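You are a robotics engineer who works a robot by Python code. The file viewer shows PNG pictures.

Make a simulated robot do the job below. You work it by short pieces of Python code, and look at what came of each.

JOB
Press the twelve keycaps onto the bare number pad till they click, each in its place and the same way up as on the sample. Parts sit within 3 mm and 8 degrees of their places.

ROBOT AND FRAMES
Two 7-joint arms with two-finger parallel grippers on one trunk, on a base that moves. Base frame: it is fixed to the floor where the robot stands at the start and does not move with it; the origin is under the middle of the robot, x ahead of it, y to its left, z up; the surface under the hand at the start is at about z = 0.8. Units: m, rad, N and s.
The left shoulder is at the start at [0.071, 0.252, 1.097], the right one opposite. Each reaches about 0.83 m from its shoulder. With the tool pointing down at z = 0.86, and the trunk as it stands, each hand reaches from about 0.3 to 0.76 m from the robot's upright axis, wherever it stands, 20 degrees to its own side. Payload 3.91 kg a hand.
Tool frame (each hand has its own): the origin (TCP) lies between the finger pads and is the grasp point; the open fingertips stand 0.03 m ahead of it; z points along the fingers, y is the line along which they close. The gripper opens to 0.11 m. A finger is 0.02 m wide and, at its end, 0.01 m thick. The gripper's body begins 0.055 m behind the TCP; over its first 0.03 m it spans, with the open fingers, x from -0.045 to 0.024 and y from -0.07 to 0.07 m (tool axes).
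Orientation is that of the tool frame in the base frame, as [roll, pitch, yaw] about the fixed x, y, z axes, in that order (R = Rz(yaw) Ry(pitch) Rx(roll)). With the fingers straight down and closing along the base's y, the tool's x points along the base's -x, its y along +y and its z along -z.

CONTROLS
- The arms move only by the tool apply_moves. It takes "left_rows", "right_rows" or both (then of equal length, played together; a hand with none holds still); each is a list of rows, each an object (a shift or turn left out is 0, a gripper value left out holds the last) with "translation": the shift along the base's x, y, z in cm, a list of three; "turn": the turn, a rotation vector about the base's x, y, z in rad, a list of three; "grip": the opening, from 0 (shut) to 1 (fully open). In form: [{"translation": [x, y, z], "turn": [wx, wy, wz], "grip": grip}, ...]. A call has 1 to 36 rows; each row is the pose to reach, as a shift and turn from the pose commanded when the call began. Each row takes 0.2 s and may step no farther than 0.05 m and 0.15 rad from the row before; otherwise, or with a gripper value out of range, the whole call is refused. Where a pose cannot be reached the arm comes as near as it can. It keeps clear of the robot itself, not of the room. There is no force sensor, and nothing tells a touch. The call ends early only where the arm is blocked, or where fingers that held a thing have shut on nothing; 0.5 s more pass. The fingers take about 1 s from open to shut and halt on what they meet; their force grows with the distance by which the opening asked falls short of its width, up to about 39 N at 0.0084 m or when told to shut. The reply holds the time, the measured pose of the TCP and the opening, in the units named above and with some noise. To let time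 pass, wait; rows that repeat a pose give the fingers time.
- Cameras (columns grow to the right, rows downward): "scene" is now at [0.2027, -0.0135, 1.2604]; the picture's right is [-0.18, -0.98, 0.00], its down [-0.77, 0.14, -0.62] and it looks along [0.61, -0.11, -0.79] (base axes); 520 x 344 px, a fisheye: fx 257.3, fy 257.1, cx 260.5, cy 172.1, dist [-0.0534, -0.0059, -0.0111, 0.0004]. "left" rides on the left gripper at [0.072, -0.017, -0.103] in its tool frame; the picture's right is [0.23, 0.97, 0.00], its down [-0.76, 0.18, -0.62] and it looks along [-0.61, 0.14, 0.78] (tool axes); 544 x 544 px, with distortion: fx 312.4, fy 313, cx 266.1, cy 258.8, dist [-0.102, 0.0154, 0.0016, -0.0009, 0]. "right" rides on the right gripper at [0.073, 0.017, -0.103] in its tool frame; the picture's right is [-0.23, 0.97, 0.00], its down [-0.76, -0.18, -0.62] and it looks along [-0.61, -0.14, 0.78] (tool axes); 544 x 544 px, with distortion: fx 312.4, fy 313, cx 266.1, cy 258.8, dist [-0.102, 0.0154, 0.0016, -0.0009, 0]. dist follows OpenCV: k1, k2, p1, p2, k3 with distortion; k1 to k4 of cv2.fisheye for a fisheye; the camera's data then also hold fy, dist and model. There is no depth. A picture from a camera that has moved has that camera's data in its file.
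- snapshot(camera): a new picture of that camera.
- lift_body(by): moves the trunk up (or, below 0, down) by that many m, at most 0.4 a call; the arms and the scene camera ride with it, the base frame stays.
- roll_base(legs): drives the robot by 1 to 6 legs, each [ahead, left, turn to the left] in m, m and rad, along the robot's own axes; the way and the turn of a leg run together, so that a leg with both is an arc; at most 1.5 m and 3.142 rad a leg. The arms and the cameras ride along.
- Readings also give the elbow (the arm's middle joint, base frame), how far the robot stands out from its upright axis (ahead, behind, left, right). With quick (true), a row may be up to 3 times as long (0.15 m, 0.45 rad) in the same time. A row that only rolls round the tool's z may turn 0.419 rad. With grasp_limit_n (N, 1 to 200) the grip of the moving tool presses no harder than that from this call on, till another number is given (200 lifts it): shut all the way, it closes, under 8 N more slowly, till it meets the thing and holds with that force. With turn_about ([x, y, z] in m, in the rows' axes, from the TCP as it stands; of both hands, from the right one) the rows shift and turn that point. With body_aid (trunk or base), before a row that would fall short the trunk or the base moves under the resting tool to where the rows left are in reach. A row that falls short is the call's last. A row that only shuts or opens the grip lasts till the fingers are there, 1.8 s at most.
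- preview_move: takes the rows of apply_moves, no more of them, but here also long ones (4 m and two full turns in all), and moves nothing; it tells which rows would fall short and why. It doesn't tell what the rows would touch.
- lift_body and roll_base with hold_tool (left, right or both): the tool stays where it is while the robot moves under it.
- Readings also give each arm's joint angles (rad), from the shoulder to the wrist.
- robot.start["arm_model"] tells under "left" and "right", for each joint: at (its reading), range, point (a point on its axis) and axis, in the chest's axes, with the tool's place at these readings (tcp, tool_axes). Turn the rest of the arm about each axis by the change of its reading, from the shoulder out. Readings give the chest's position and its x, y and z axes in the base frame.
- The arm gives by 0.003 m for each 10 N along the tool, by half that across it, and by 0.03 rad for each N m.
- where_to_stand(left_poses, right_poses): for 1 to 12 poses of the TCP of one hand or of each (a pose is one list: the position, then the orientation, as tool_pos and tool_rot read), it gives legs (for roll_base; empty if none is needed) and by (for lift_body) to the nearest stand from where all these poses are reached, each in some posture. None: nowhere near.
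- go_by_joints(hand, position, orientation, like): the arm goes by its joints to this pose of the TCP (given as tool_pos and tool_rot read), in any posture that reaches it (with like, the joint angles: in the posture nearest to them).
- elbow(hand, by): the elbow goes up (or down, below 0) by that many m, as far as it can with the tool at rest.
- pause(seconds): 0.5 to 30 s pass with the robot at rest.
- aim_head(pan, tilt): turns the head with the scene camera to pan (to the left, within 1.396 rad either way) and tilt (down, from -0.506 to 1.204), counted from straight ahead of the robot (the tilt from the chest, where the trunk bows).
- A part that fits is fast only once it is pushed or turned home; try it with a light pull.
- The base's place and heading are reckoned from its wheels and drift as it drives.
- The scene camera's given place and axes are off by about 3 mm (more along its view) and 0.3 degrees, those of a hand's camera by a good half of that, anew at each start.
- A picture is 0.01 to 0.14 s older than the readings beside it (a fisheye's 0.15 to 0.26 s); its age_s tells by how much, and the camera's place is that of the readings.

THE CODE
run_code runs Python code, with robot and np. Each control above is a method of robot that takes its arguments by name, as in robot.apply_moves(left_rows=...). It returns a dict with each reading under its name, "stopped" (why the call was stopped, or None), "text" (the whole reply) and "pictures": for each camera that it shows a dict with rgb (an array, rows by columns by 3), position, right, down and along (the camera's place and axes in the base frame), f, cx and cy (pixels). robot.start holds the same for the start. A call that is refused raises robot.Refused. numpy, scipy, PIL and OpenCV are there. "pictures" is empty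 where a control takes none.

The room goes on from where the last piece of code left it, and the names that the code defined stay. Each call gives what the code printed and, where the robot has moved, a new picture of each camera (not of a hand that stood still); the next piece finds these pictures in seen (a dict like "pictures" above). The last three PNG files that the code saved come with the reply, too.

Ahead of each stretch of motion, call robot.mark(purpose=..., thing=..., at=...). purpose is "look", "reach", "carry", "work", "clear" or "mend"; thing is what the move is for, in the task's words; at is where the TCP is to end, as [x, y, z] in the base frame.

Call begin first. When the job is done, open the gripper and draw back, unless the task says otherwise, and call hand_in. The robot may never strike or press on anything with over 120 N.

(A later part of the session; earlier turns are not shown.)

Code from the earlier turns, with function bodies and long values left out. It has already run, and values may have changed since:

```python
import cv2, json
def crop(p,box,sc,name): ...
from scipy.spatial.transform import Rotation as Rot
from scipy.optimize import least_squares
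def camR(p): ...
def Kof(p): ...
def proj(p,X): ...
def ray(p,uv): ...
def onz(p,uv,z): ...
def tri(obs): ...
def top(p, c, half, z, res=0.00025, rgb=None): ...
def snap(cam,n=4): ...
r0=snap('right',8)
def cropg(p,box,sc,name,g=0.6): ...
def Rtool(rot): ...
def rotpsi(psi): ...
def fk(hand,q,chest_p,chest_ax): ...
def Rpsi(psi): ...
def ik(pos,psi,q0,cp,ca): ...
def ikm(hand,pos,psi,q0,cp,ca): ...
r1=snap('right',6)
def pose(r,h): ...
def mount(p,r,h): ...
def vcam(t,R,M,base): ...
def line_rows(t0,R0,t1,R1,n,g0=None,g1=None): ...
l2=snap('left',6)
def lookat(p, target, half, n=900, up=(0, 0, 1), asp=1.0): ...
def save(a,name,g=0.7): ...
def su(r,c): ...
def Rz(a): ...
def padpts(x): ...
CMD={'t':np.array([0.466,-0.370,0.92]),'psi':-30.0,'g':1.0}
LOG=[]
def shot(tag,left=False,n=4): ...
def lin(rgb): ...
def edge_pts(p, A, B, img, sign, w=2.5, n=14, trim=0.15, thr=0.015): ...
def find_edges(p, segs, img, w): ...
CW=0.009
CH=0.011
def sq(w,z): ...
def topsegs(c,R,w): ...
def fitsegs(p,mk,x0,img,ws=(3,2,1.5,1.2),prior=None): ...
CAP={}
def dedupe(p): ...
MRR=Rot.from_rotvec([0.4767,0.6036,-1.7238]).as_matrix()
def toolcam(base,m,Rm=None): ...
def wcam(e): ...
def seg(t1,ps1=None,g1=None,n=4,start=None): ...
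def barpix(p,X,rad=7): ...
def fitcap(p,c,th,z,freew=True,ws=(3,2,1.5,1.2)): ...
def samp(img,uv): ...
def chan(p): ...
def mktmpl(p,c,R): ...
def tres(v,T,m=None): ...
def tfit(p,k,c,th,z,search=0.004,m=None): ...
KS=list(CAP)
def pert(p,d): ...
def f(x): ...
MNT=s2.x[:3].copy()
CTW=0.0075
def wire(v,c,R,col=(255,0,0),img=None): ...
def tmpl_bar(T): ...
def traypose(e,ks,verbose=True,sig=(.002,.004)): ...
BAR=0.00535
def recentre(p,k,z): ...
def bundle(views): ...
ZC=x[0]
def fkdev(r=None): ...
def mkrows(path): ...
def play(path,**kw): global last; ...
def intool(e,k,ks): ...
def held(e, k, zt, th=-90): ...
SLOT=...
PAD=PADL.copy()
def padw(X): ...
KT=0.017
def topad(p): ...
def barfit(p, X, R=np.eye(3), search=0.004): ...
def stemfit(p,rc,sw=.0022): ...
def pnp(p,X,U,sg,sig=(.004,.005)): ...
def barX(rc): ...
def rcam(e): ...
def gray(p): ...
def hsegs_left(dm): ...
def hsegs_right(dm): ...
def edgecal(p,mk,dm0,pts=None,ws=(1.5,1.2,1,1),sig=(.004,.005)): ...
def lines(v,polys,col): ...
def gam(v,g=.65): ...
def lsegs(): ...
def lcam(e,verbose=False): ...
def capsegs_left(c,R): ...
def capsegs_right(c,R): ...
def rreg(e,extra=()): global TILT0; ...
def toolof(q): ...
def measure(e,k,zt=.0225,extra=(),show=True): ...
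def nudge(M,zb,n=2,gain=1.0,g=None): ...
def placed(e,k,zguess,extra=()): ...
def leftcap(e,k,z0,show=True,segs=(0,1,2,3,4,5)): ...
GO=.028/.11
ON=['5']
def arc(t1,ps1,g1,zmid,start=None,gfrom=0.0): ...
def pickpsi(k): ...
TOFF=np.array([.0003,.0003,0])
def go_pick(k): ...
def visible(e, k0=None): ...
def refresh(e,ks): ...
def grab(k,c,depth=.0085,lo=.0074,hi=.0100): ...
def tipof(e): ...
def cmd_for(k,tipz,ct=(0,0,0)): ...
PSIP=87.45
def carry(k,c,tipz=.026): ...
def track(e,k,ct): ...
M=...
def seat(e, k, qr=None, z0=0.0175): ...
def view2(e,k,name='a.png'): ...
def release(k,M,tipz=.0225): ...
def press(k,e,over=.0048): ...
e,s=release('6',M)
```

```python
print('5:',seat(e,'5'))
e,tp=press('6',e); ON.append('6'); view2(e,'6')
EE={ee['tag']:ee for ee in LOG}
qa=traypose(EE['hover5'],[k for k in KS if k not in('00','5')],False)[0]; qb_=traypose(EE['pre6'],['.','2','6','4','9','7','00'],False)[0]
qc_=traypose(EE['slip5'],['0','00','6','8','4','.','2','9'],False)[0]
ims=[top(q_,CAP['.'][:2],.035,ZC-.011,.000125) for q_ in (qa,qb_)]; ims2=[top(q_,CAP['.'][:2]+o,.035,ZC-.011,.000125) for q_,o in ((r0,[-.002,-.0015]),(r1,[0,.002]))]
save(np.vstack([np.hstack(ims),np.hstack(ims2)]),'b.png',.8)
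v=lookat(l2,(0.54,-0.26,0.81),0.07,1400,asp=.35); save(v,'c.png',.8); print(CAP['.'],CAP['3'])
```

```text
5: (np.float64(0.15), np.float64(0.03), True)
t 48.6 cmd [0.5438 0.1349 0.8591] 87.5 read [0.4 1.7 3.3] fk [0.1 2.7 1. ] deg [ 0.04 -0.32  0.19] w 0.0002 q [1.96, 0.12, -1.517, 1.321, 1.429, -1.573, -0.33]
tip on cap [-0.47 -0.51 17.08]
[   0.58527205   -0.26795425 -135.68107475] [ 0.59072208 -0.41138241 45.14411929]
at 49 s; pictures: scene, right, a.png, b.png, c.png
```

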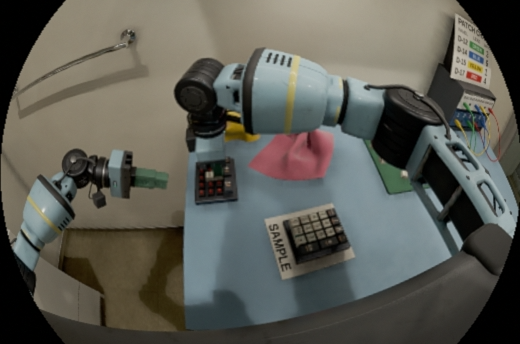

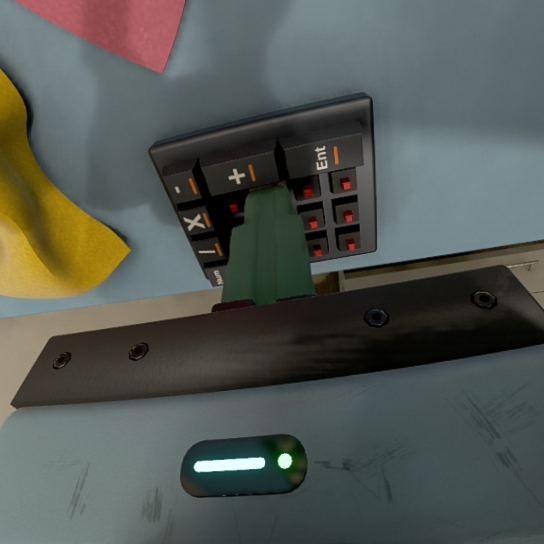

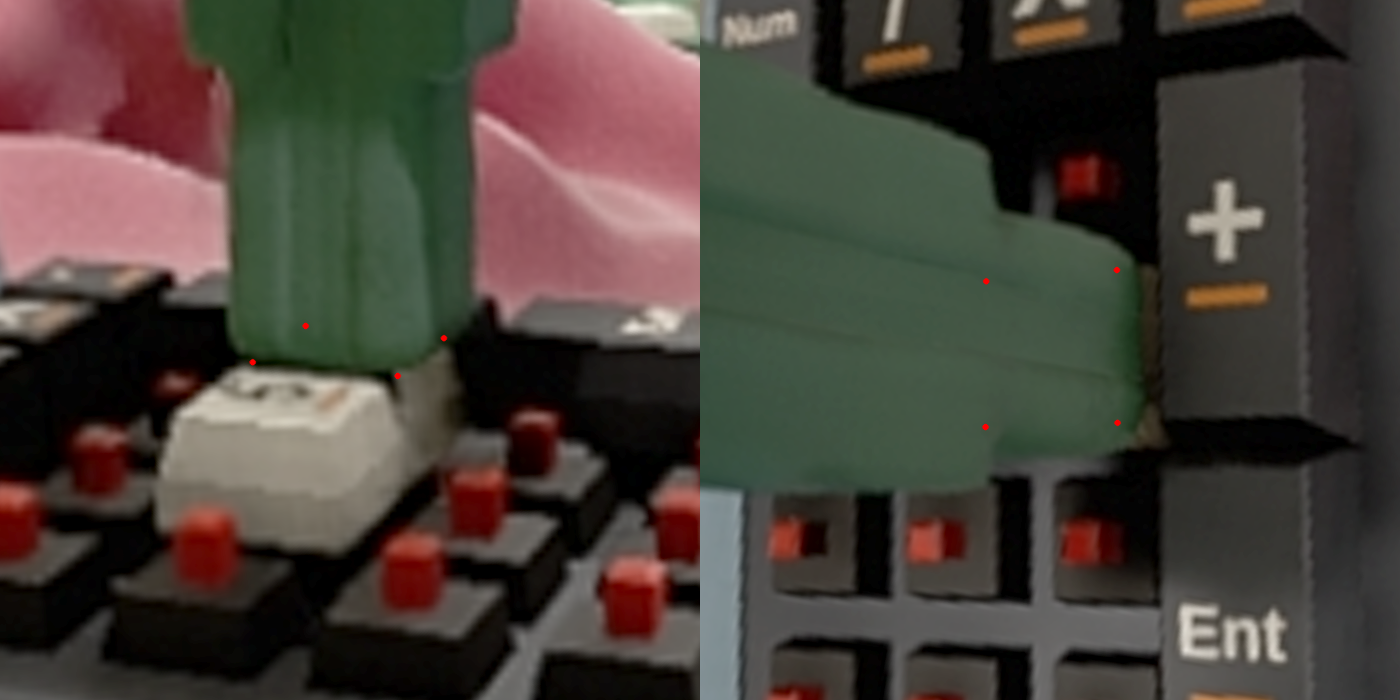

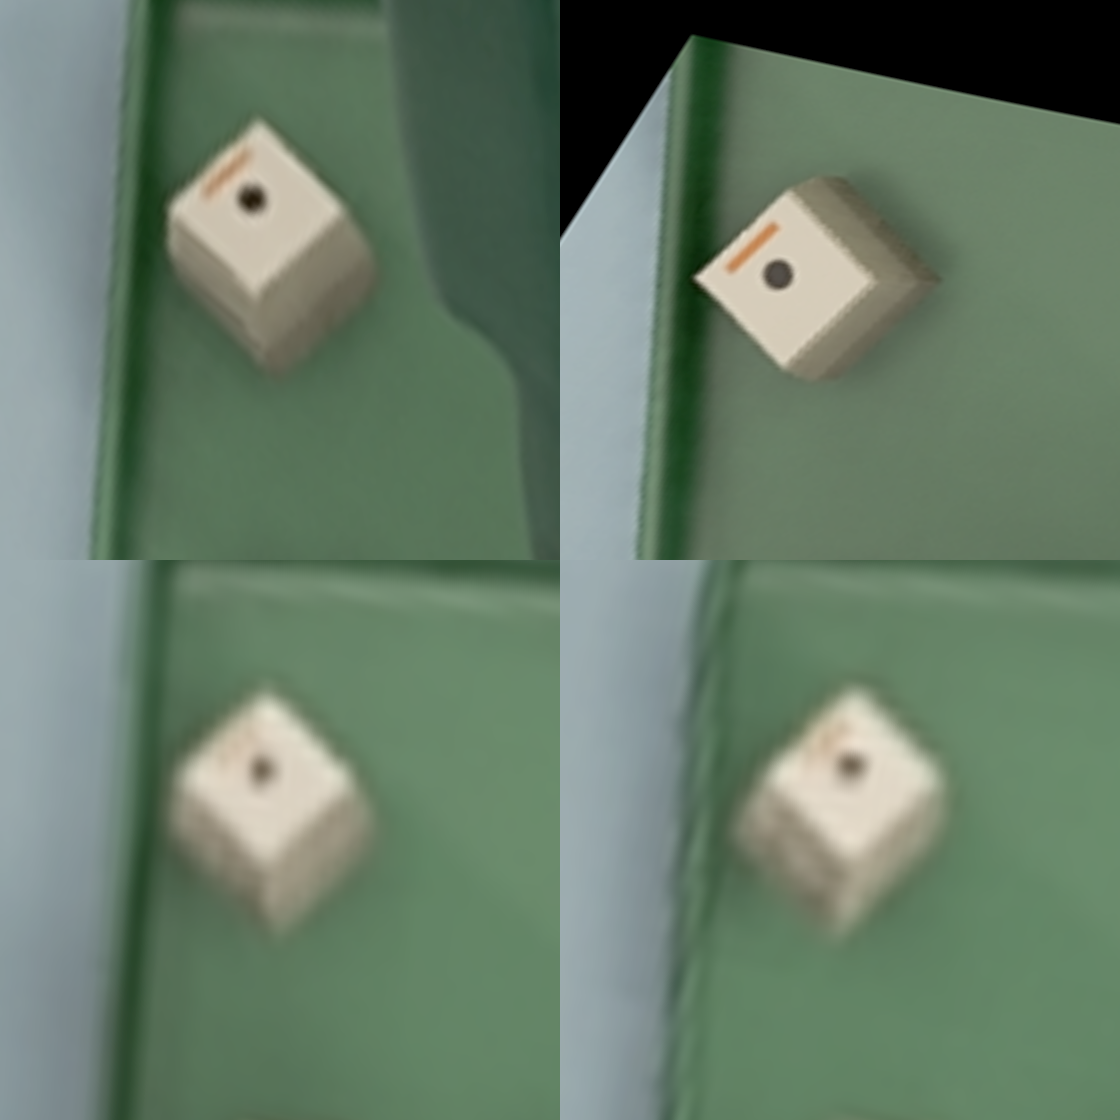

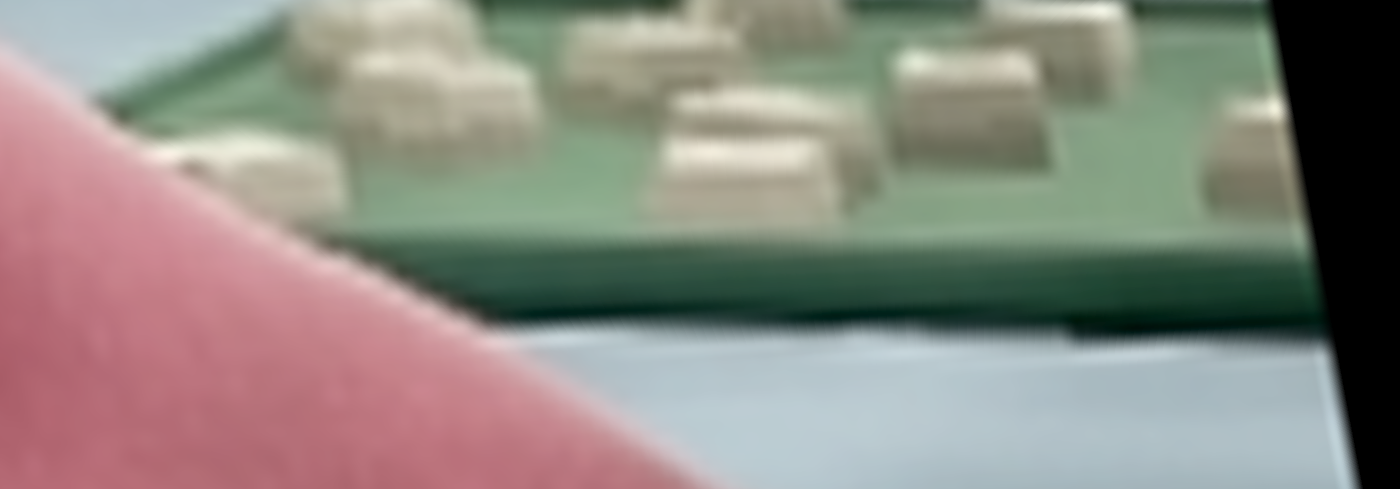

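```python
def go_pick(k,off=(0,0),go=GO):
    ps=pickpsi(k); tgt=np.r_[CAP[k][:2],ZC+.03+.006]+TOFF-Rpsi(ps)@np.r_[off,0]
    up=[(CMD['t']+[0,0,.010],CMD['psi'],CMD['g']),(CMD['t']+[0,0,.022],CMD['psi'],go)]
    pth=up+arc(tgt,ps,go,.925,start=up[-1])
    pv=robot.preview_move(right_rows=mkrows(pth))
    assert 'every row' in pv['text'],pv['text']
    robot.mark(purpose='reach',thing='keycap '+k,at=(tgt-[0,0,.0145]).tolist())
    play(pth); return shot('pre'+k,True)
# height of the pink cloth along the way
for a,b in [((131,125),(243,141)),((152,131),(215,177))]: pass
v=lookat(l2,(0.57,-0.08,0.85),0.09,1000,asp=.6)
tgt=np.r_[CAP['.'][:2],ZC+.036]; pth=arc(tgt,pickpsi('.'),GO,.925,start=(CMD['t']+[0,0,.022],CMD['psi'],GO))
for t_,_,_ in pth:
    if -.17<t_[1]<.08:
        uv=proj(v,t_-[0,0,.033]); cv2.circle(v['rgb'],(int(uv[0]),int(uv[1])),4,(0,0,255),-1); print(t_.round(3))
save(v,'c.png',1)
```

```text
[0.551 0.064 0.912]
[0.554 0.038 0.917]
[0.556 0.013 0.921]
[ 0.559 -0.013  0.924]
[ 0.562 -0.038  0.925]
[ 0.564 -0.064  0.925]
[ 0.567 -0.089  0.923]
[ 0.57  -0.115  0.92 ]
[ 0.572 -0.14   0.914]
[ 0.575 -0.166  0.908]
at 49 s; pictures: c.png
```

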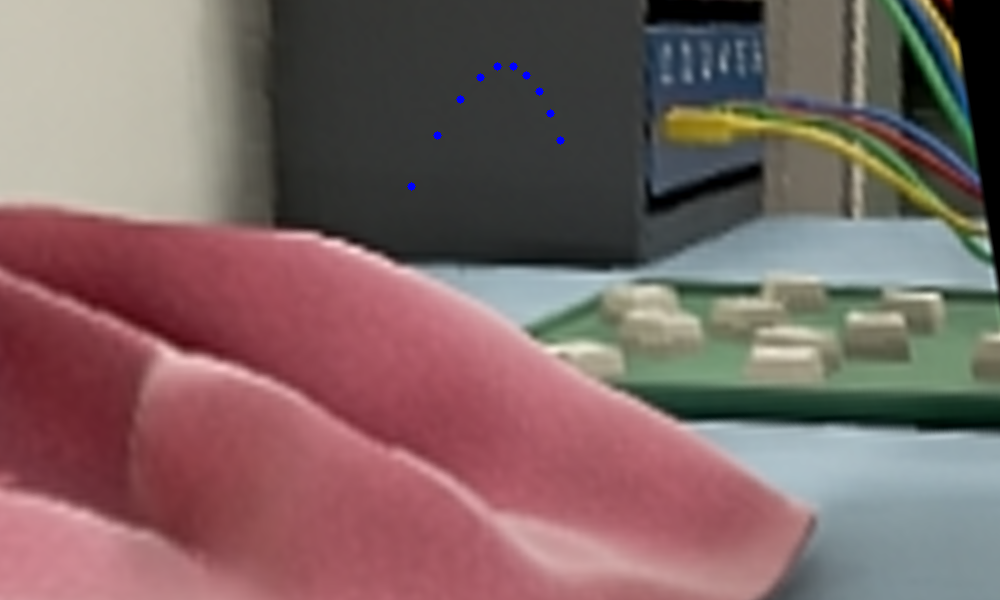

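```python
OFF=np.array([.0100,.0006])
e=go_pick('.',OFF,.0235/.11); print(visible(e,'.'))
c,x=intool(e,'.',visible(e,'.'))
def footprint(e,k,off,g,name='b.png'):
    q,t,R=traypose(e,visible(e,k),False); cc=np.r_[CAP[k][:2],ZC-.011]; im=np.ascontiguousarray((255*(top(q,cc,.04,cc[2],.0001)/255.)**.7).astype(np.uint8)); Rt=Rpsi(CMD['psi'])
    px=lambda X:np.c_[399.5-(X[:,1]-cc[1])/.0001,399.5-(X[:,0]-cc[0])/.0001].round().astype(np.int32)
    for s in (-1,1): cv2.polylines(im,[px(cc+(np.array([[.01,s*g/2,0],[-.01,s*g/2,0],[-.01,s*(g/2+.01),0],[.01,s*(g/2+.01),0]])-np.r_[off,0])@Rt.T)],True,(255,255,0),1)
    cv2.polylines(im,[px(cc+sq(CW,0)@Rt.T)],True,(255,0,0),1); save(im,name,1)
footprint(e,'.',OFF,.0235)
v=gam(lookat(lcam(e),np.r_[su(1,2),.017],.04,1000,asp=.5)); wire(v,np.r_[su(1,2),KT],np.eye(3)); save(v,'a.png',1)
```

```text
t 53.2 cmd [ 0.5921 -0.2752  0.851 ] -45.7 read [ 0.8  1.9 -2.4] fk [-0.3  2.4 -1.2] deg [-0.06 -0.19 -0.07] w 0.0241 q [1.888, 0.902, -1.412, 1.328, 1.445, -1.532, 1.218]
['.', '4', '9', '7', '00']
seen [('.', np.float64(0.34)), ('4', np.float64(0.18)), ('9', np.float64(0.31)), ('7', np.float64(0.41)), ('00', np.float64(0.22))] res 0.9 tip dev mm [-1.04  0.59 -1.14] rot [-0.15 -0.11 -0.24]
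cap . in tool [ 8.87  0.48 34.83] moved [ 0.    0.01 -2.56] r 0.35
at 53 s; pictures: scene, right, b.png, a.png
```

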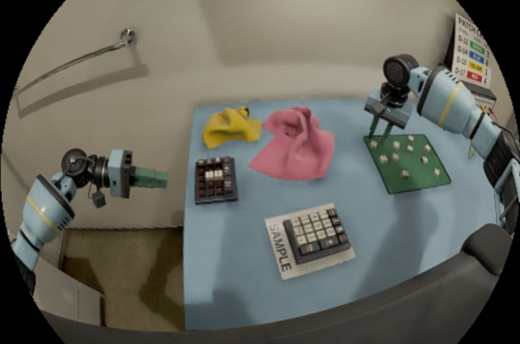

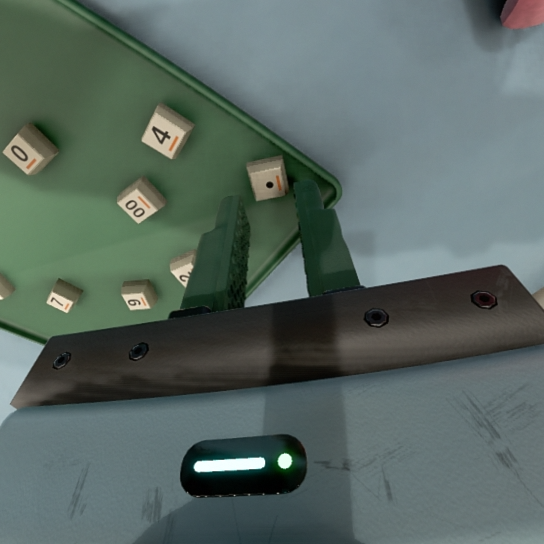

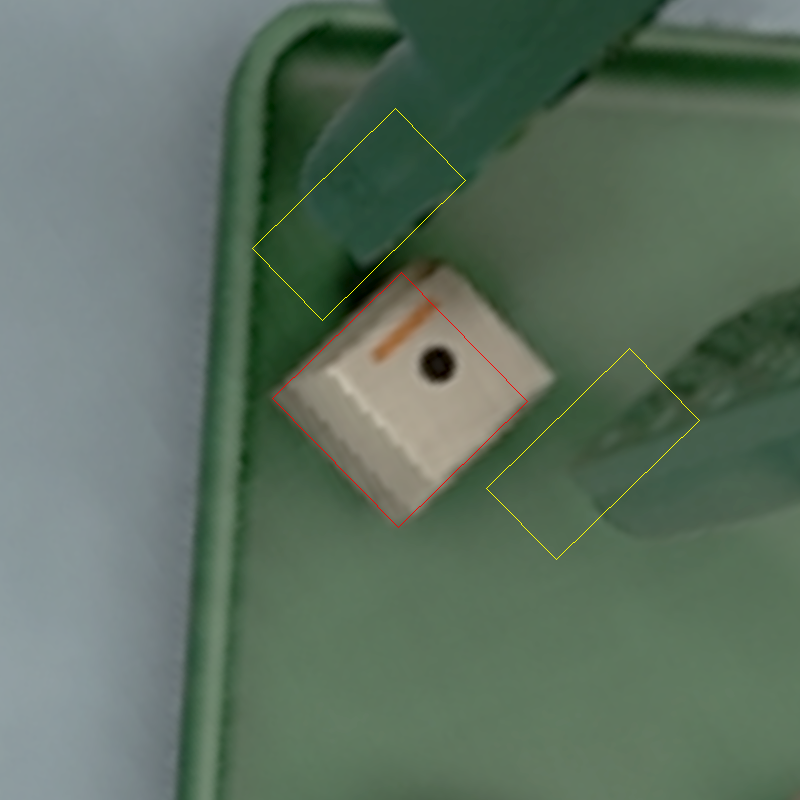

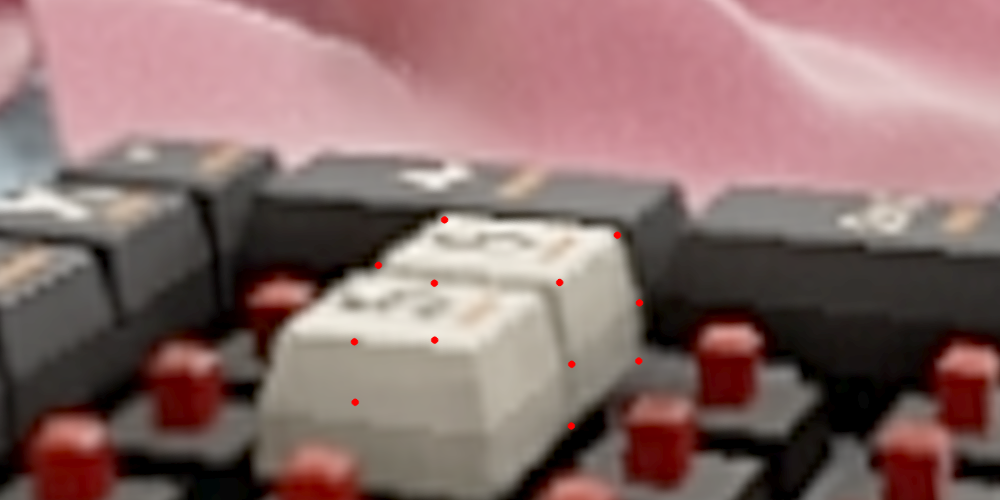

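```python
def grab(k,c,depth=.0082,lo=.0072,hi=.0100,off=(0,0),gain=.7,tol=.002):
    d=Rpsi(CMD['psi'])@(c-[off[0],off[1],.03-depth]); d[:2]*=gain; tgt=CMD['t']+d
    robot.mark(purpose='reach',thing='keycap '+k,at=tgt.tolist())
    pth=seg(tgt,n=3); pth[0][0][:2]=CMD['t'][:2]+.7*d[:2]; pth[1][0][:2]=tgt[:2]
    play(pth); e=shot('at'+k); c,x=intool(e,k,visible(e,k)); dp=.03-c[2]
    if not(lo<dp<hi and np.abs(c[:2]-off).max()<tol): print('NOT CLOSED, depth',dp); return None
    return shut(k,c)
def shut(k,c):
    play([(CMD['t'],CMD['psi'],0.0)],grasp_limit_n=8); e=shot('grip'+k); ks=[a for a in visible(e) if a!=k]
    if len(ks)>=2: c,x=intool(e,k,ks)
    cropg(e['p'],(220,140,320,240),6,'c.png',0.7)
    return c
OFF=np.array([.0108,.001])
c=grab('.',c,off=OFF,gain=.8,tol=.0013)
```

```text
t 54.3 cmd [ 0.5929 -0.2766  0.8379] -45.7 read [ 0.4  0.5 -1.4] fk [-0.3  2.4 -1.1] deg [-0.06 -0.19  0.04] w 0.0241 q [1.866, 0.895, -1.414, 1.311, 1.436, -1.51, 1.206]
seen [('.', np.float64(0.28)), ('4', np.float64(0.21)), ('00', np.float64(0.24))] res 0.4 tip dev mm [-1.14  0.21 -1.51] rot [-0.09  0.03 -0.12]
cap . in tool [10.6   1.25 21.45] moved [ 0.01  0.02 -0.44] r 0.29
t 55.2 cmd [ 0.5929 -0.2766  0.8379] -45.7 read [ 0.4  0.5 -1.5] fk [-0.3  2.4 -1.1] deg [-0.06 -0.19  0.04] w 0.0171 q [1.866, 0.895, -1.414, 1.311, 1.436, -1.51, 1.206]
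seen [('4', np.float64(0.21)), ('00', np.float64(0.23))] res 0.2 tip dev mm [-1.07  0.39 -1.32] rot [ 0.03  0.02 -0.14]
cap . in tool [10.53 -0.16 21.65] moved [-0.88 -0.84 -0.79] r 0.31
at 55 s; pictures: scene, right, c.png
```

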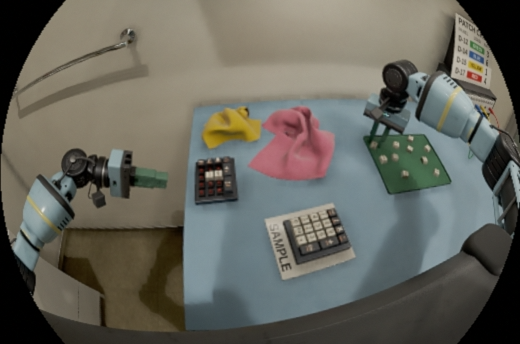

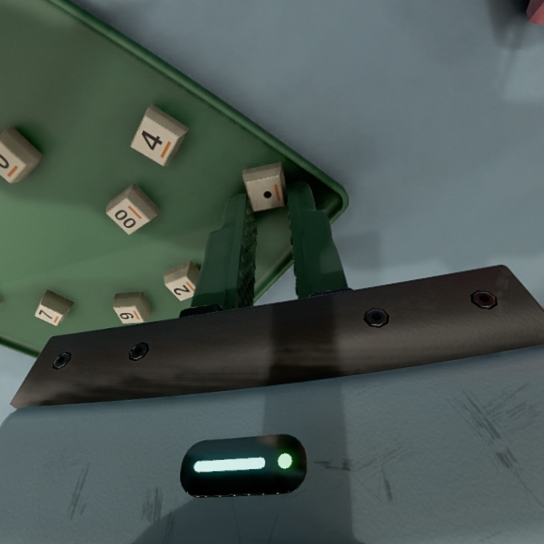

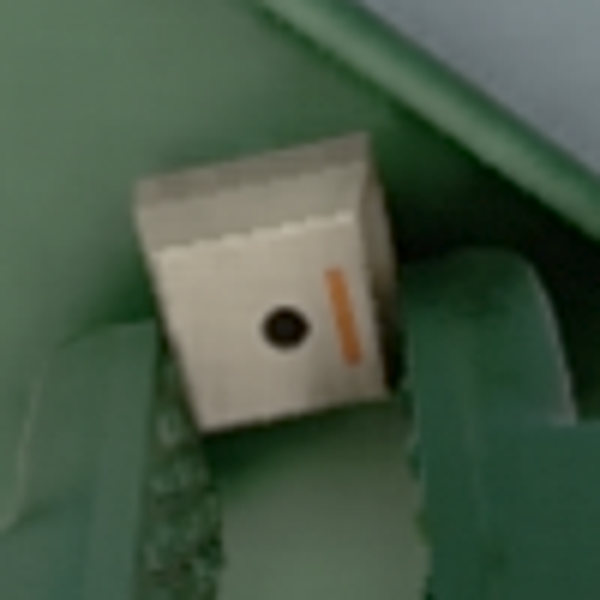

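```python
def heldbar(e,c):
    p=vcam(np.zeros(3),Rpsi(90),(MNT,MRR),e['p']); return barfit(p,Rpsi(90)@c+[-BAR,0,0],search=.002)
offs=[ee['t']-padw(tipof(ee)) for ee in LOG if ee['tag'] in('low5','low5b','on5','rel5','low6','low6b','on6','rel6')]; print((np.array(offs)*1e3).round(1).tolist()); POFF=np.mean(offs,0)
def carry(k,c,tipz=.026,lift=True):
    tgt=cmd_for(k,tipz,c); up=[(CMD['t']+[0,0,.006],CMD['psi'],0),(CMD['t']+[0,0,.02],CMD['psi'],0)] if lift else []
    pth=up+arc(tgt,PSIP,0,.925,start=up[-1] if lift else None)
    pv=robot.preview_move(right_rows=mkrows(pth)); assert 'every row' in pv['text'],pv['text']
    robot.mark(purpose='carry',thing='keycap '+k,at=cmd_for(k,.013,c).tolist())
    play(pth); e=shot('hov'+k,True); return e,measure(e,k,c)
def measure(e,k,ct,extra=(),show=True):
    qr,n,rs=rreg(e,extra); ql=lcam(e,False); t,R=toolof(qr); c0=t+R@ct
    Rc=R@Rpsi(90).T; ub,qb=barfit(qr,c0+Rc@[-BAR,0,0],Rc,search=.002); x=np.r_[c0,0]
    a=e['l']['rgb'].astype(float); il2=np.minimum(a[...,0],a[...,1])/255.
    d=ray(qr,ub)[0]; x[:3]=qr['position']+d*((c0[2]-qr['position'][2])/d[2])+Rc@[BAR,0,0]
    use=(0,1,2,3,4,5) if abs(ct[0])<.003 else ((0,1,2,5) if ct[0]>0 else (0,3,4,5))
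    for w in (1.5,1):
        mk=lambda x:[capsegs_left(x[:3],Rz(x[3])@Rc)[i] for i in use]
        E=find_edges(ql,mk(x),il2,w); I=np.array([q[0] for q in E]); Ss=np.array([q[1] for q in E]); U=np.array([q[2] for q in E]); N=np.array([q[3] for q in E])
        def f(x):
            sg=mk(x); X=np.array([sg[i][0]+(sg[i][1]-sg[i][0])*s for i,s in zip(I,Ss)])
            return np.r_[((proj(ql,X)-U)*N).sum(1)/.5,(x[2]-c0[2])/.0004,(proj(qr,x[:3]+Rz(x[3])@Rc@[-BAR,0,0])-ub)/.06,x[3]/.005]
        so=least_squares(f,x,x_scale=1e-3,loss='soft_l1'); x=so.x
    c=x[:3]; Rk=Rz(x[3])@Rc; bot=c+Rk@[0,0,-CH]; err=bot[:2]-su(*SLOT[k]); tip=t+R@[0,0,.03]
    print(f'bars {n} res {rs:.2f} bar {np.array(qb)} | left segs',[round(float(np.median(so.fun[:len(E)][I==i]))*.5,2) for i in np.unique(I)],'bar res',(so.fun[-3:-1]*.06).round(2))
    print('cap',k,'err u,v',(err*1e3).round(2),'bottom z',round(bot[2]*1e3,2),'tip z',round(tip[2]*1e3,2),'in tool',(R.T@(c-t)*1e3).round(2),'rot',np.degrees(Rot.from_matrix(Rc).as_rotvec()).round(2))
    if show:
        v1=gam(lookat(ql,c-[0,0,.01],.03,700),.75); v2=gam(lookat(qr,c-[0,.008,.005],.03,700,up=(1,0,0)),.75)
        for v in (v1,v2): wire(v,c,Rk)
        save(np.hstack([v1['rgb'],v2['rgb']]),'b.png',1)
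    return dict(err=err,bot=bot[2],tip=tip,ct=R.T@(c-t),qr=qr,ql=ql,slip=0)
b0=heldbar(LOG[-1],c)
robot.mark(purpose='carry',thing='keycap .',at=cmd_for('.',.013,c).tolist())
play([(CMD['t']+[0,0,.006],CMD['psi'],0),(CMD['t']+[0,0,.02],CMD['psi'],0)]); e=shot('lift.'); b1=heldbar(e,c); print(b0,b1)
if np.linalg.norm(b0[0]-b1[0])<.5:
    e,M=carry('.',c,lift=False); print(heldbar(e,c))
```

```text
[[-3.6, 1.3, 29.7], [-3.1, 1.0, 30.2], [-2.9, 1.0, 30.6], [-2.4, 1.3, 30.1], [-2.8, 0.6, 30.0], [-3.0, 0.5, 30.3], [-3.0, 0.6, 29.9], [-3.0, 0.5, 30.6]]
t 56.0 cmd [ 0.5929 -0.2766  0.8579] -45.7 read [-1.7  1.  -0.5] fk [-0.3  1.2 -0. ] deg [-0.06 -0.19  0.04] w 0.0171 q [1.894, 0.904, -1.396, 1.325, 1.443, -1.552, 1.211]
(array([276.70832044, 192.04707745]), (np.float64(7.4), np.float64(1.6), 51)) (array([276.71347459, 191.99718236]), (np.float64(7.5), np.float64(1.6), 54))
t 60.3 cmd [0.5061 0.1474 0.8725] 87.4 read [-0.   2.  -1.1] fk [ 0.9  2.9 -1.4] deg [ 0.23 -0.04  0.13] w 0.0171 q [1.967, 0.131, -1.51, 1.463, 1.44, -1.597, -0.199]
bars 5 res 0.13 bar [ 7.6  1.6 56. ] | left segs [0.11, 0.3] bar res [ 0.02 -0.01]
cap . err u,v [-0.02  0.23] bottom z 23.27 tip z 25.3 in tool [10.85 -0.14 20.93] rot [ 0.55 -0.19  0.05]
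(array([276.76333832, 192.17734208]), (np.float64(7.6), np.float64(1.6), 56))
at 60 s; pictures: scene, right, b.png
```

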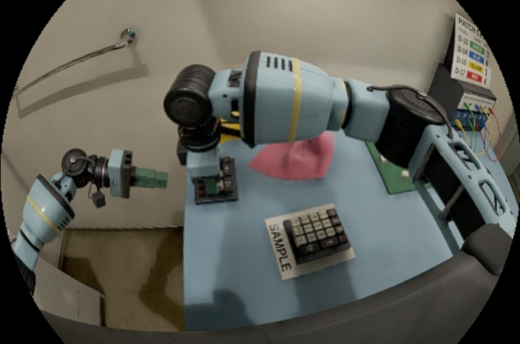

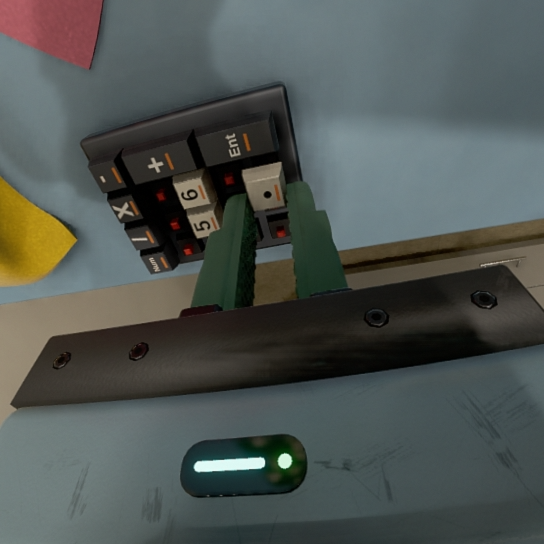

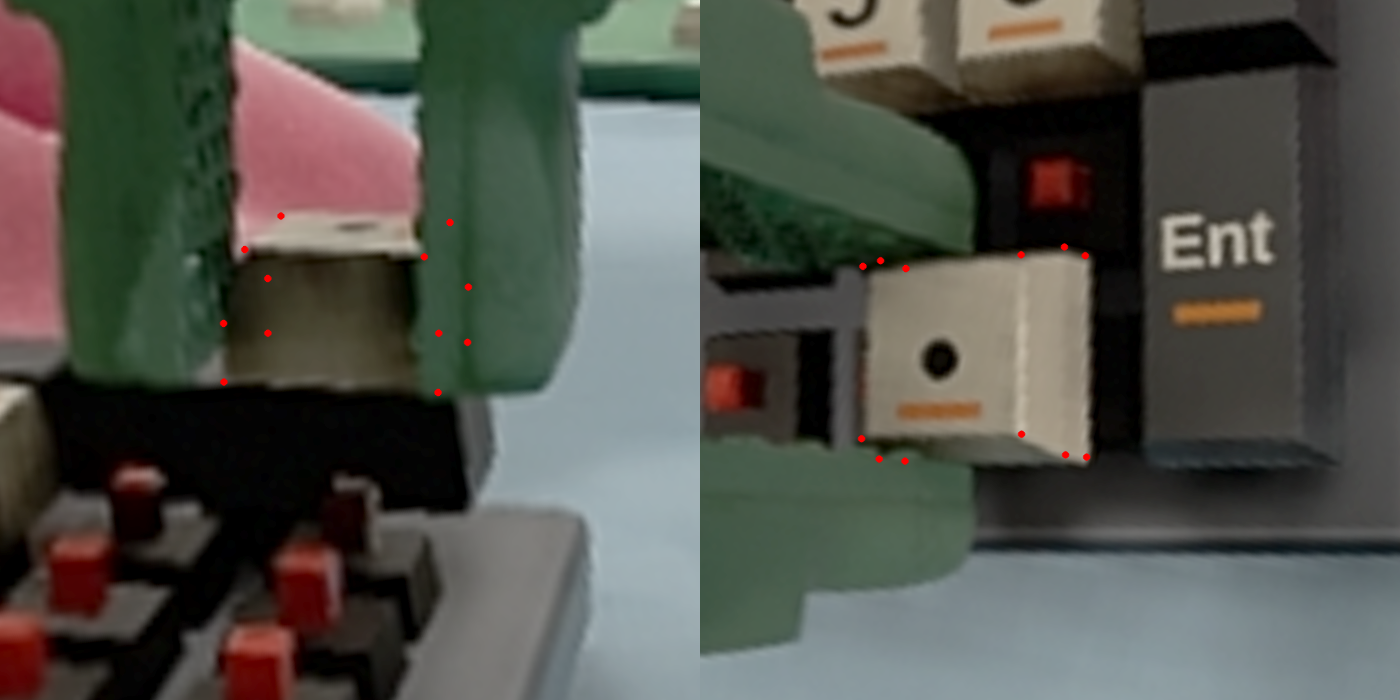

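```python
print('5',seat(e,'5'),'6',seat(e,'6'))
def lower(k,M,z1=.0135,zf=.0108,tol=.00055,tipmin=.0128):
    ct=M['ct']; play(nudge(M,z1,3,gain=.4)); e=shot('low'+k); M=track(e,k,ct)
    for i in range(3):
        if np.abs(M['err']).max()<tol: break
        play(nudge(M,max(M['bot']-.0006,z1-.001),1,gain=.8)); e=shot('low'+k); M=track(e,k,ct)
    assert np.abs(M['err']).max()<tol and M['slip']<.5
    zf=max(zf,tipmin-(M['tip'][2]-M['bot']))
    play(nudge(M,zf,2,gain=.4)); e=shot('on'+k); M=track(e,k,ct)
    assert np.abs(M['err']).max()<.0008 and M['slip']<.5
    return M
M['ct']=np.array([10.73,-.15,21.17])*1e-3
M=lower('.',M); e,s=release('.',M)
```

```text
5 (np.float64(-0.97), np.float64(0.48), np.False_) 6 (np.float64(0.01), np.float64(0.05), True)
t 61.2 cmd [0.5061 0.1474 0.8627] 87.5 read [-0.3  0.5 -0.3] fk [-0.   2.1 -1.2] deg [ 0.23 -0.04  0.02] w 0.0171 q [1.951, 0.133, -1.518, 1.464, 1.426, -1.587, -0.199]
cap . err u,v [-0.37 -0.48] bottom 13.99 tip 16.26 slip px [-0.03  0.07] rot [ 0.54 -0.18 -0.04] bars 5 0.12
t 61.9 cmd [0.5063 0.1475 0.8595] 87.5 read [-1.9  0.8 -1.5] fk [-0.2  2.  -1.5] deg [ 0.23 -0.04  0.02] w 0.0171 q [1.946, 0.133, -1.522, 1.463, 1.421, -1.581, -0.199]
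cap . err u,v [-0.38 -0.48] bottom 10.46 tip 12.72 slip px [-0.03  0.08] rot [ 0.52 -0.18 -0.02] bars 5 0.09
t 63.1 cmd [0.5063 0.1475 0.8693] 87.5 read [ 0.6  1.  -0.6] fk [ 0.6  2.  -2.2] deg [ 0.23 -0.04  0.02] w 0.022 q [1.958, 0.133, -1.51, 1.463, 1.433, -1.595, -0.201]
rests above home by, du, ok (np.float64(1.5), np.float64(0.19), True)
at 63 s; pictures: scene, right, a.png
```

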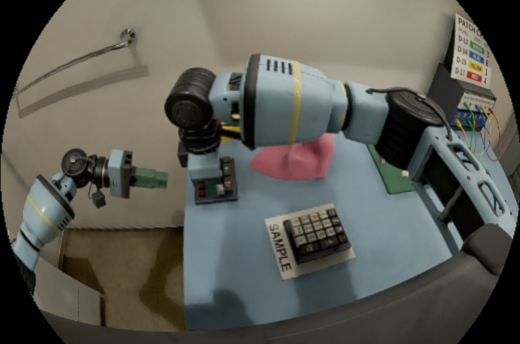

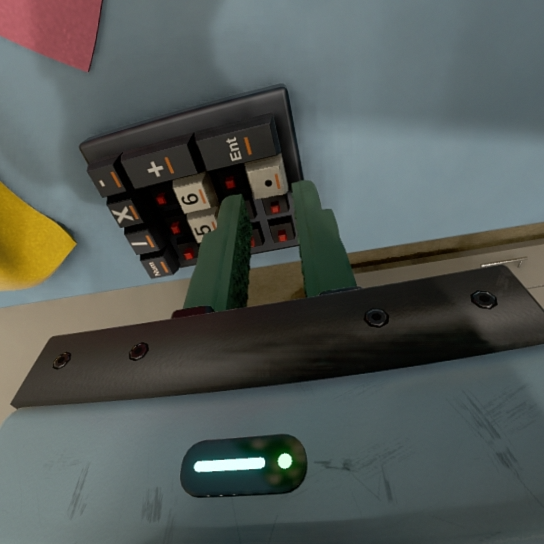

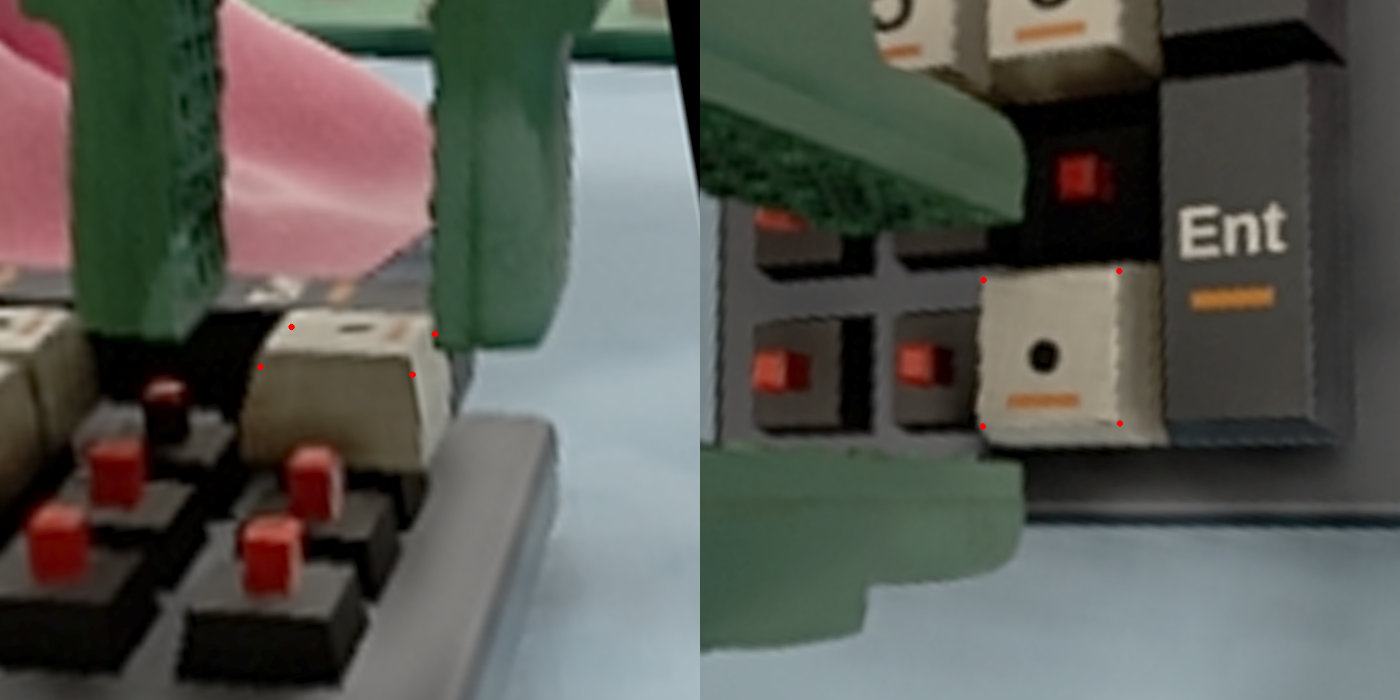

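```python
def press(k,e,over=.0050):
    tip=tipof(e); d=Rz(PAD[3])@np.r_[(su(*SLOT[k])-tip[:2]),0]; far=np.linalg.norm(d)>.003
    t1=CMD['t']+(d if far else .7*d); dz=tip[2]-KT+over; t2=t1-[0,0,dz]
    robot.mark(purpose='work',thing='keycap '+k+' (press till it clicks)',at=t2.tolist())
    pre=seg(t1,None,0,n=3) if far else [(CMD['t'],CMD['psi'],0)]
    play(pre+[(t1-[0,0,dz*s],CMD['psi'],0) for s in (.35,.7,1)],grasp_limit_n=200); e=shot('press'+k,True)
    tp=tipof(e)-np.r_[su(*SLOT[k]),0]; print('tip on cap',(tp*1e3).round(2)); view2(e,k)
    assert abs(tp[2]-KT)<.0005 and np.abs(tp[:2]).max()<.0014
    ON.append(k); return e,tp
def padview(e,name='b.png'):
    v=gam(lookat(lcam(e),(0,0,.012),.05,1300,asp=.5),.8)
    for k in ON:
        for uv in proj(v,np.r_[su(*SLOT[k]),KT]+sq(CTW,0)): cv2.circle(v['rgb'],tuple(int(a) for a in (uv*16).round()),40,(255,0,0),-1,cv2.LINE_AA,4)
    save(v,name,1)
e,tp=press('.',e)
TOFF=np.array([.0009,0,0])
e=go_pick('00'); padview(e); c,x=intool(e,'00',visible(e,'00'))
```

```text
t 64.5 cmd [0.5055 0.1373 0.8591] 87.5 read [0.4 2.  4.2] fk [0.5 2.2 4. ] deg [ 0.16 -0.21 -0.04] w 0.0001 q [1.948, 0.164, -1.51, 1.496, 1.422, -1.592, -0.199]
tip on cap [-0.65 -0.07 17.96]
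Traceback (most recent call last):
  File "code57", line 15, in <module>
    e,tp=press('.',e)
         ~~~~~^^^^^^^
  File "code57", line 8, in press
    assert abs(tp[2]-KT)<.0005 and np.abs(tp[:2]).max()<.0014
           ^^^^^^^^^^^^^^^^^^^^^^^^^^^^^^^^^^^^^^^^^^^^^^^^^^
AssertionError
at 65 s; pictures: scene, right, a.png
```

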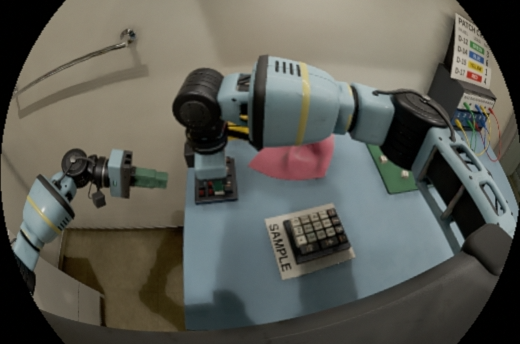

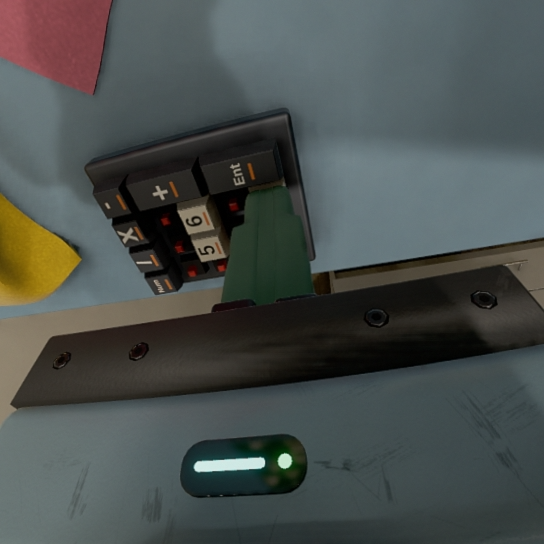

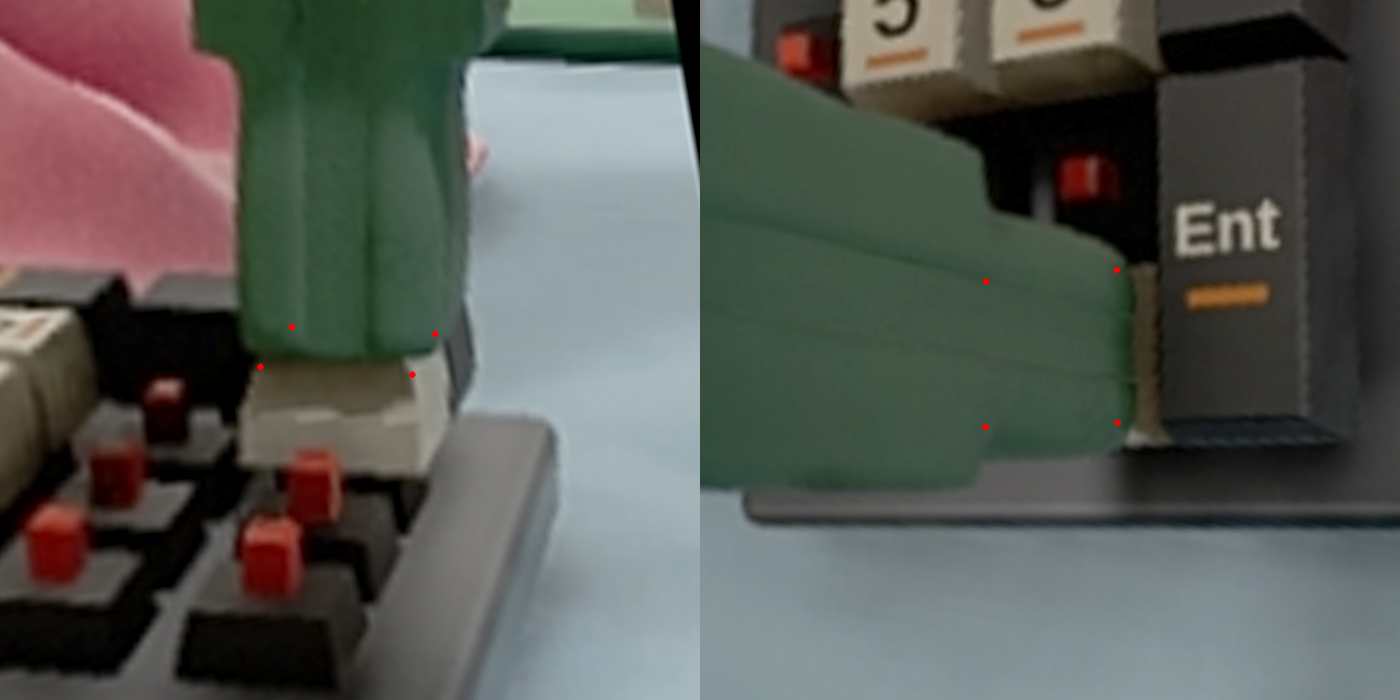

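```python
def padview(e,name='b.png'):
    v=gam(lookat(lcam(e),(0,0,.012),.05,1300,asp=.5),.8)
    for k in ON:
        for uv in proj(v,np.r_[su(*SLOT[k]),KT]+sq(CTW,0)): cv2.circle(v['rgb'],tuple(int(a) for a in (uv*16).round()),40,(255,0,0),-1,cv2.LINE_AA,4)
    save(v,name,1)
e=shot('press.b',True); tp=tipof(e)-np.r_[su(3,2),0]; print(tp*1e3); leftcap(e,'.',.0065)
if tp[2]>.0175:
    play(seg(CMD['t']-[0,0,.0025],n=2)); e=shot('press.c',True); tp=tipof(e)-np.r_[su(3,2),0]; print(tp*1e3); leftcap(e,'.',.0065)
```

```text
[-0.64994063 -0.06871916 17.94624672]
left view: cap . du 0.22 bottom z 7.25 r 0.09 50
t 65.1 cmd [0.5055 0.1373 0.8566] 87.5 read [ 0.4 -0.5  7.2] fk [1.2 1.7 5.5] deg [ 0.11 -0.21 -0.04] w 0.0001 q [1.946, 0.164, -1.51, 1.494, 1.419, -1.592, -0.199]
[-0.73904387 -0.24810947 17.03167115]
left view: cap . du 0.0 bottom z 6.39 r 0.08 48
at 65 s; pictures: scene, b.png
```

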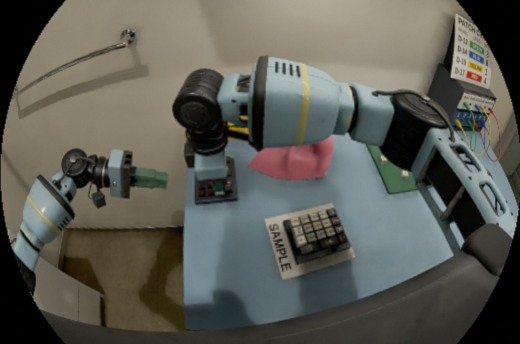

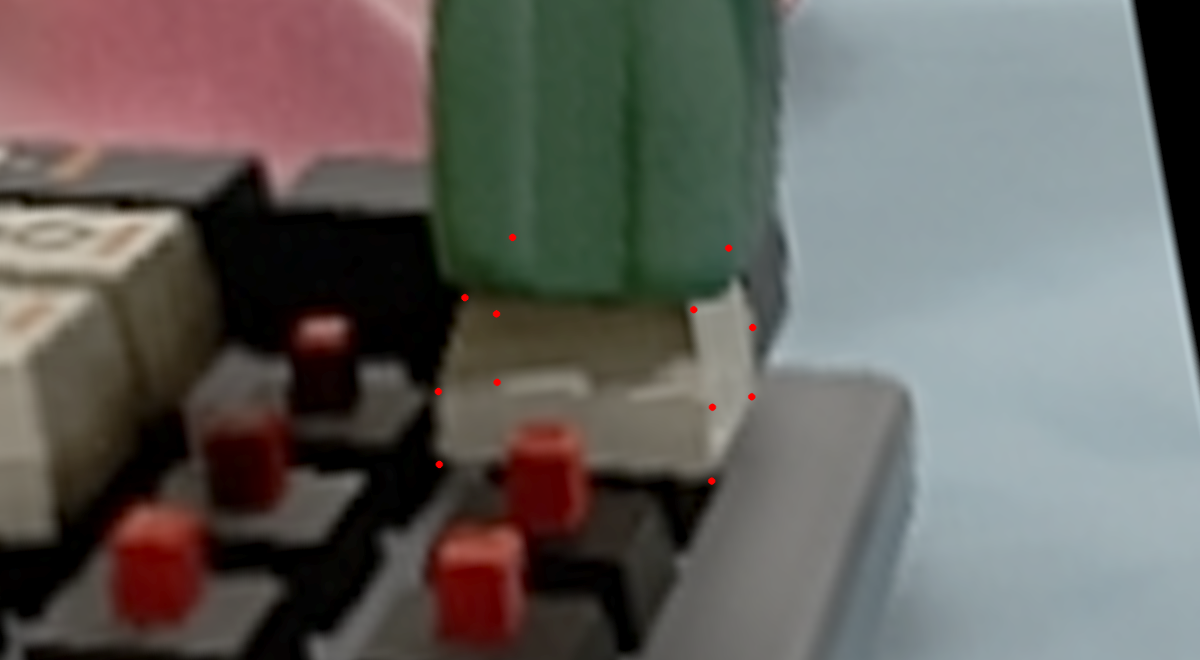

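```python
ON.append('.')
def press(k,e,over=.0080):
    tip=tipof(e); d=Rz(PAD[3])@np.r_[(su(*SLOT[k])+[.0002,0]-tip[:2]),0]; far=np.linalg.norm(d)>.003
    t1=CMD['t']+(d if far else .6*d); dz=tip[2]-KT+over; t2=t1-[0,0,dz]
    robot.mark(purpose='work',thing='keycap '+k+' (press till it clicks)',at=t2.tolist())
    pre=seg(t1,None,0,n=3) if far else [(CMD['t'],CMD['psi'],0)]
    play(pre+[(t1-[0,0,dz*s],CMD['psi'],0) for s in (.25,.55,.85,1)],grasp_limit_n=200); e=shot('press'+k,True)
    tp=tipof(e)-np.r_[su(*SLOT[k]),0]; print('tip on cap',(tp*1e3).round(2)); view2(e,k)
    assert abs(tp[2]-KT)<.0004 and np.abs(tp[:2]).max()<.0014
    ON.append(k); return e,tp
TOFF=np.array([.0009,0,0])
e=go_pick('00'); padview(e); leftcap(e,'.',.0065,False); leftcap(e,'5',.0065,False); c,x=intool(e,'00',visible(e,'00'))
c=grab('00',c)
```

```text
t 69.5 cmd [ 0.535  -0.3121  0.851 ] -26.5 read [-0.   2.3 -1.9] fk [ 0.2  2.3 -0.8] deg [-0.06 -0.04  0.13] w 0.0283 q [1.861, 1.107, -1.415, 1.546, 1.468, -1.513, 0.897]
left view: cap . du 0.08 bottom z 6.33 r 0.11 52
left view: cap 5 du -0.04 bottom z 6.24 r 0.1 54
seen [('2', np.float64(0.19)), ('4', np.float64(0.15)), ('7', np.float64(0.2)), ('0', np.float64(0.09)), ('8', np.float64(0.2)), ('00', np.float64(0.18))] res 0.8 tip dev mm [-0.77  0.7  -1.31] rot [-0.01  0.05 -0.06]
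cap 00 in tool [-0.26 -0.74 34.69] moved [ 0.02 -0.07  0.43] r 0.21
t 70.5 cmd [ 0.535  -0.3126  0.8381] -26.5 read [-0.3  0.2 -0.6] fk [ 0.7  1.3 -0.6] deg [-0.06 -0.04  0.13] w 0.0283 q [1.838, 1.101, -1.419, 1.531, 1.459, -1.489, 0.888]
seen [('4', np.float64(0.17)), ('7', np.float64(0.24)), ('0', np.float64(0.1)), ('00', np.float64(0.21))] res 0.5 tip dev mm [ 0.15 -0.2  -0.53] rot [-0.06  0.13  0.01]
cap 00 in tool [ 1.19  0.18 22.58] moved [ 0.01 -0.05  0.17] r 0.23
t 72.2 cmd [ 0.535  -0.3126  0.8381] -26.5 read [-0.2  0.3 -0.6] fk [ 0.9  1.8 -0.7] deg [-0.06 -0.04  0.13] w 0.0171 q [1.838, 1.1, -1.419, 1.531, 1.459, -1.489, 0.888]
seen [('4', np.float64(0.17)), ('7', np.float64(0.23)), ('0', np.float64(0.1))] res 0.4 tip dev mm [ 0.22 -0.11 -0.52] rot [-0.05  0.06  0.01]
cap 00 in tool [ 1.25 -0.12 22.6 ] moved [-0.11 -0.19 -1.54] r 0.43
at 72 s; pictures: scene, right, b.png, c.png
```

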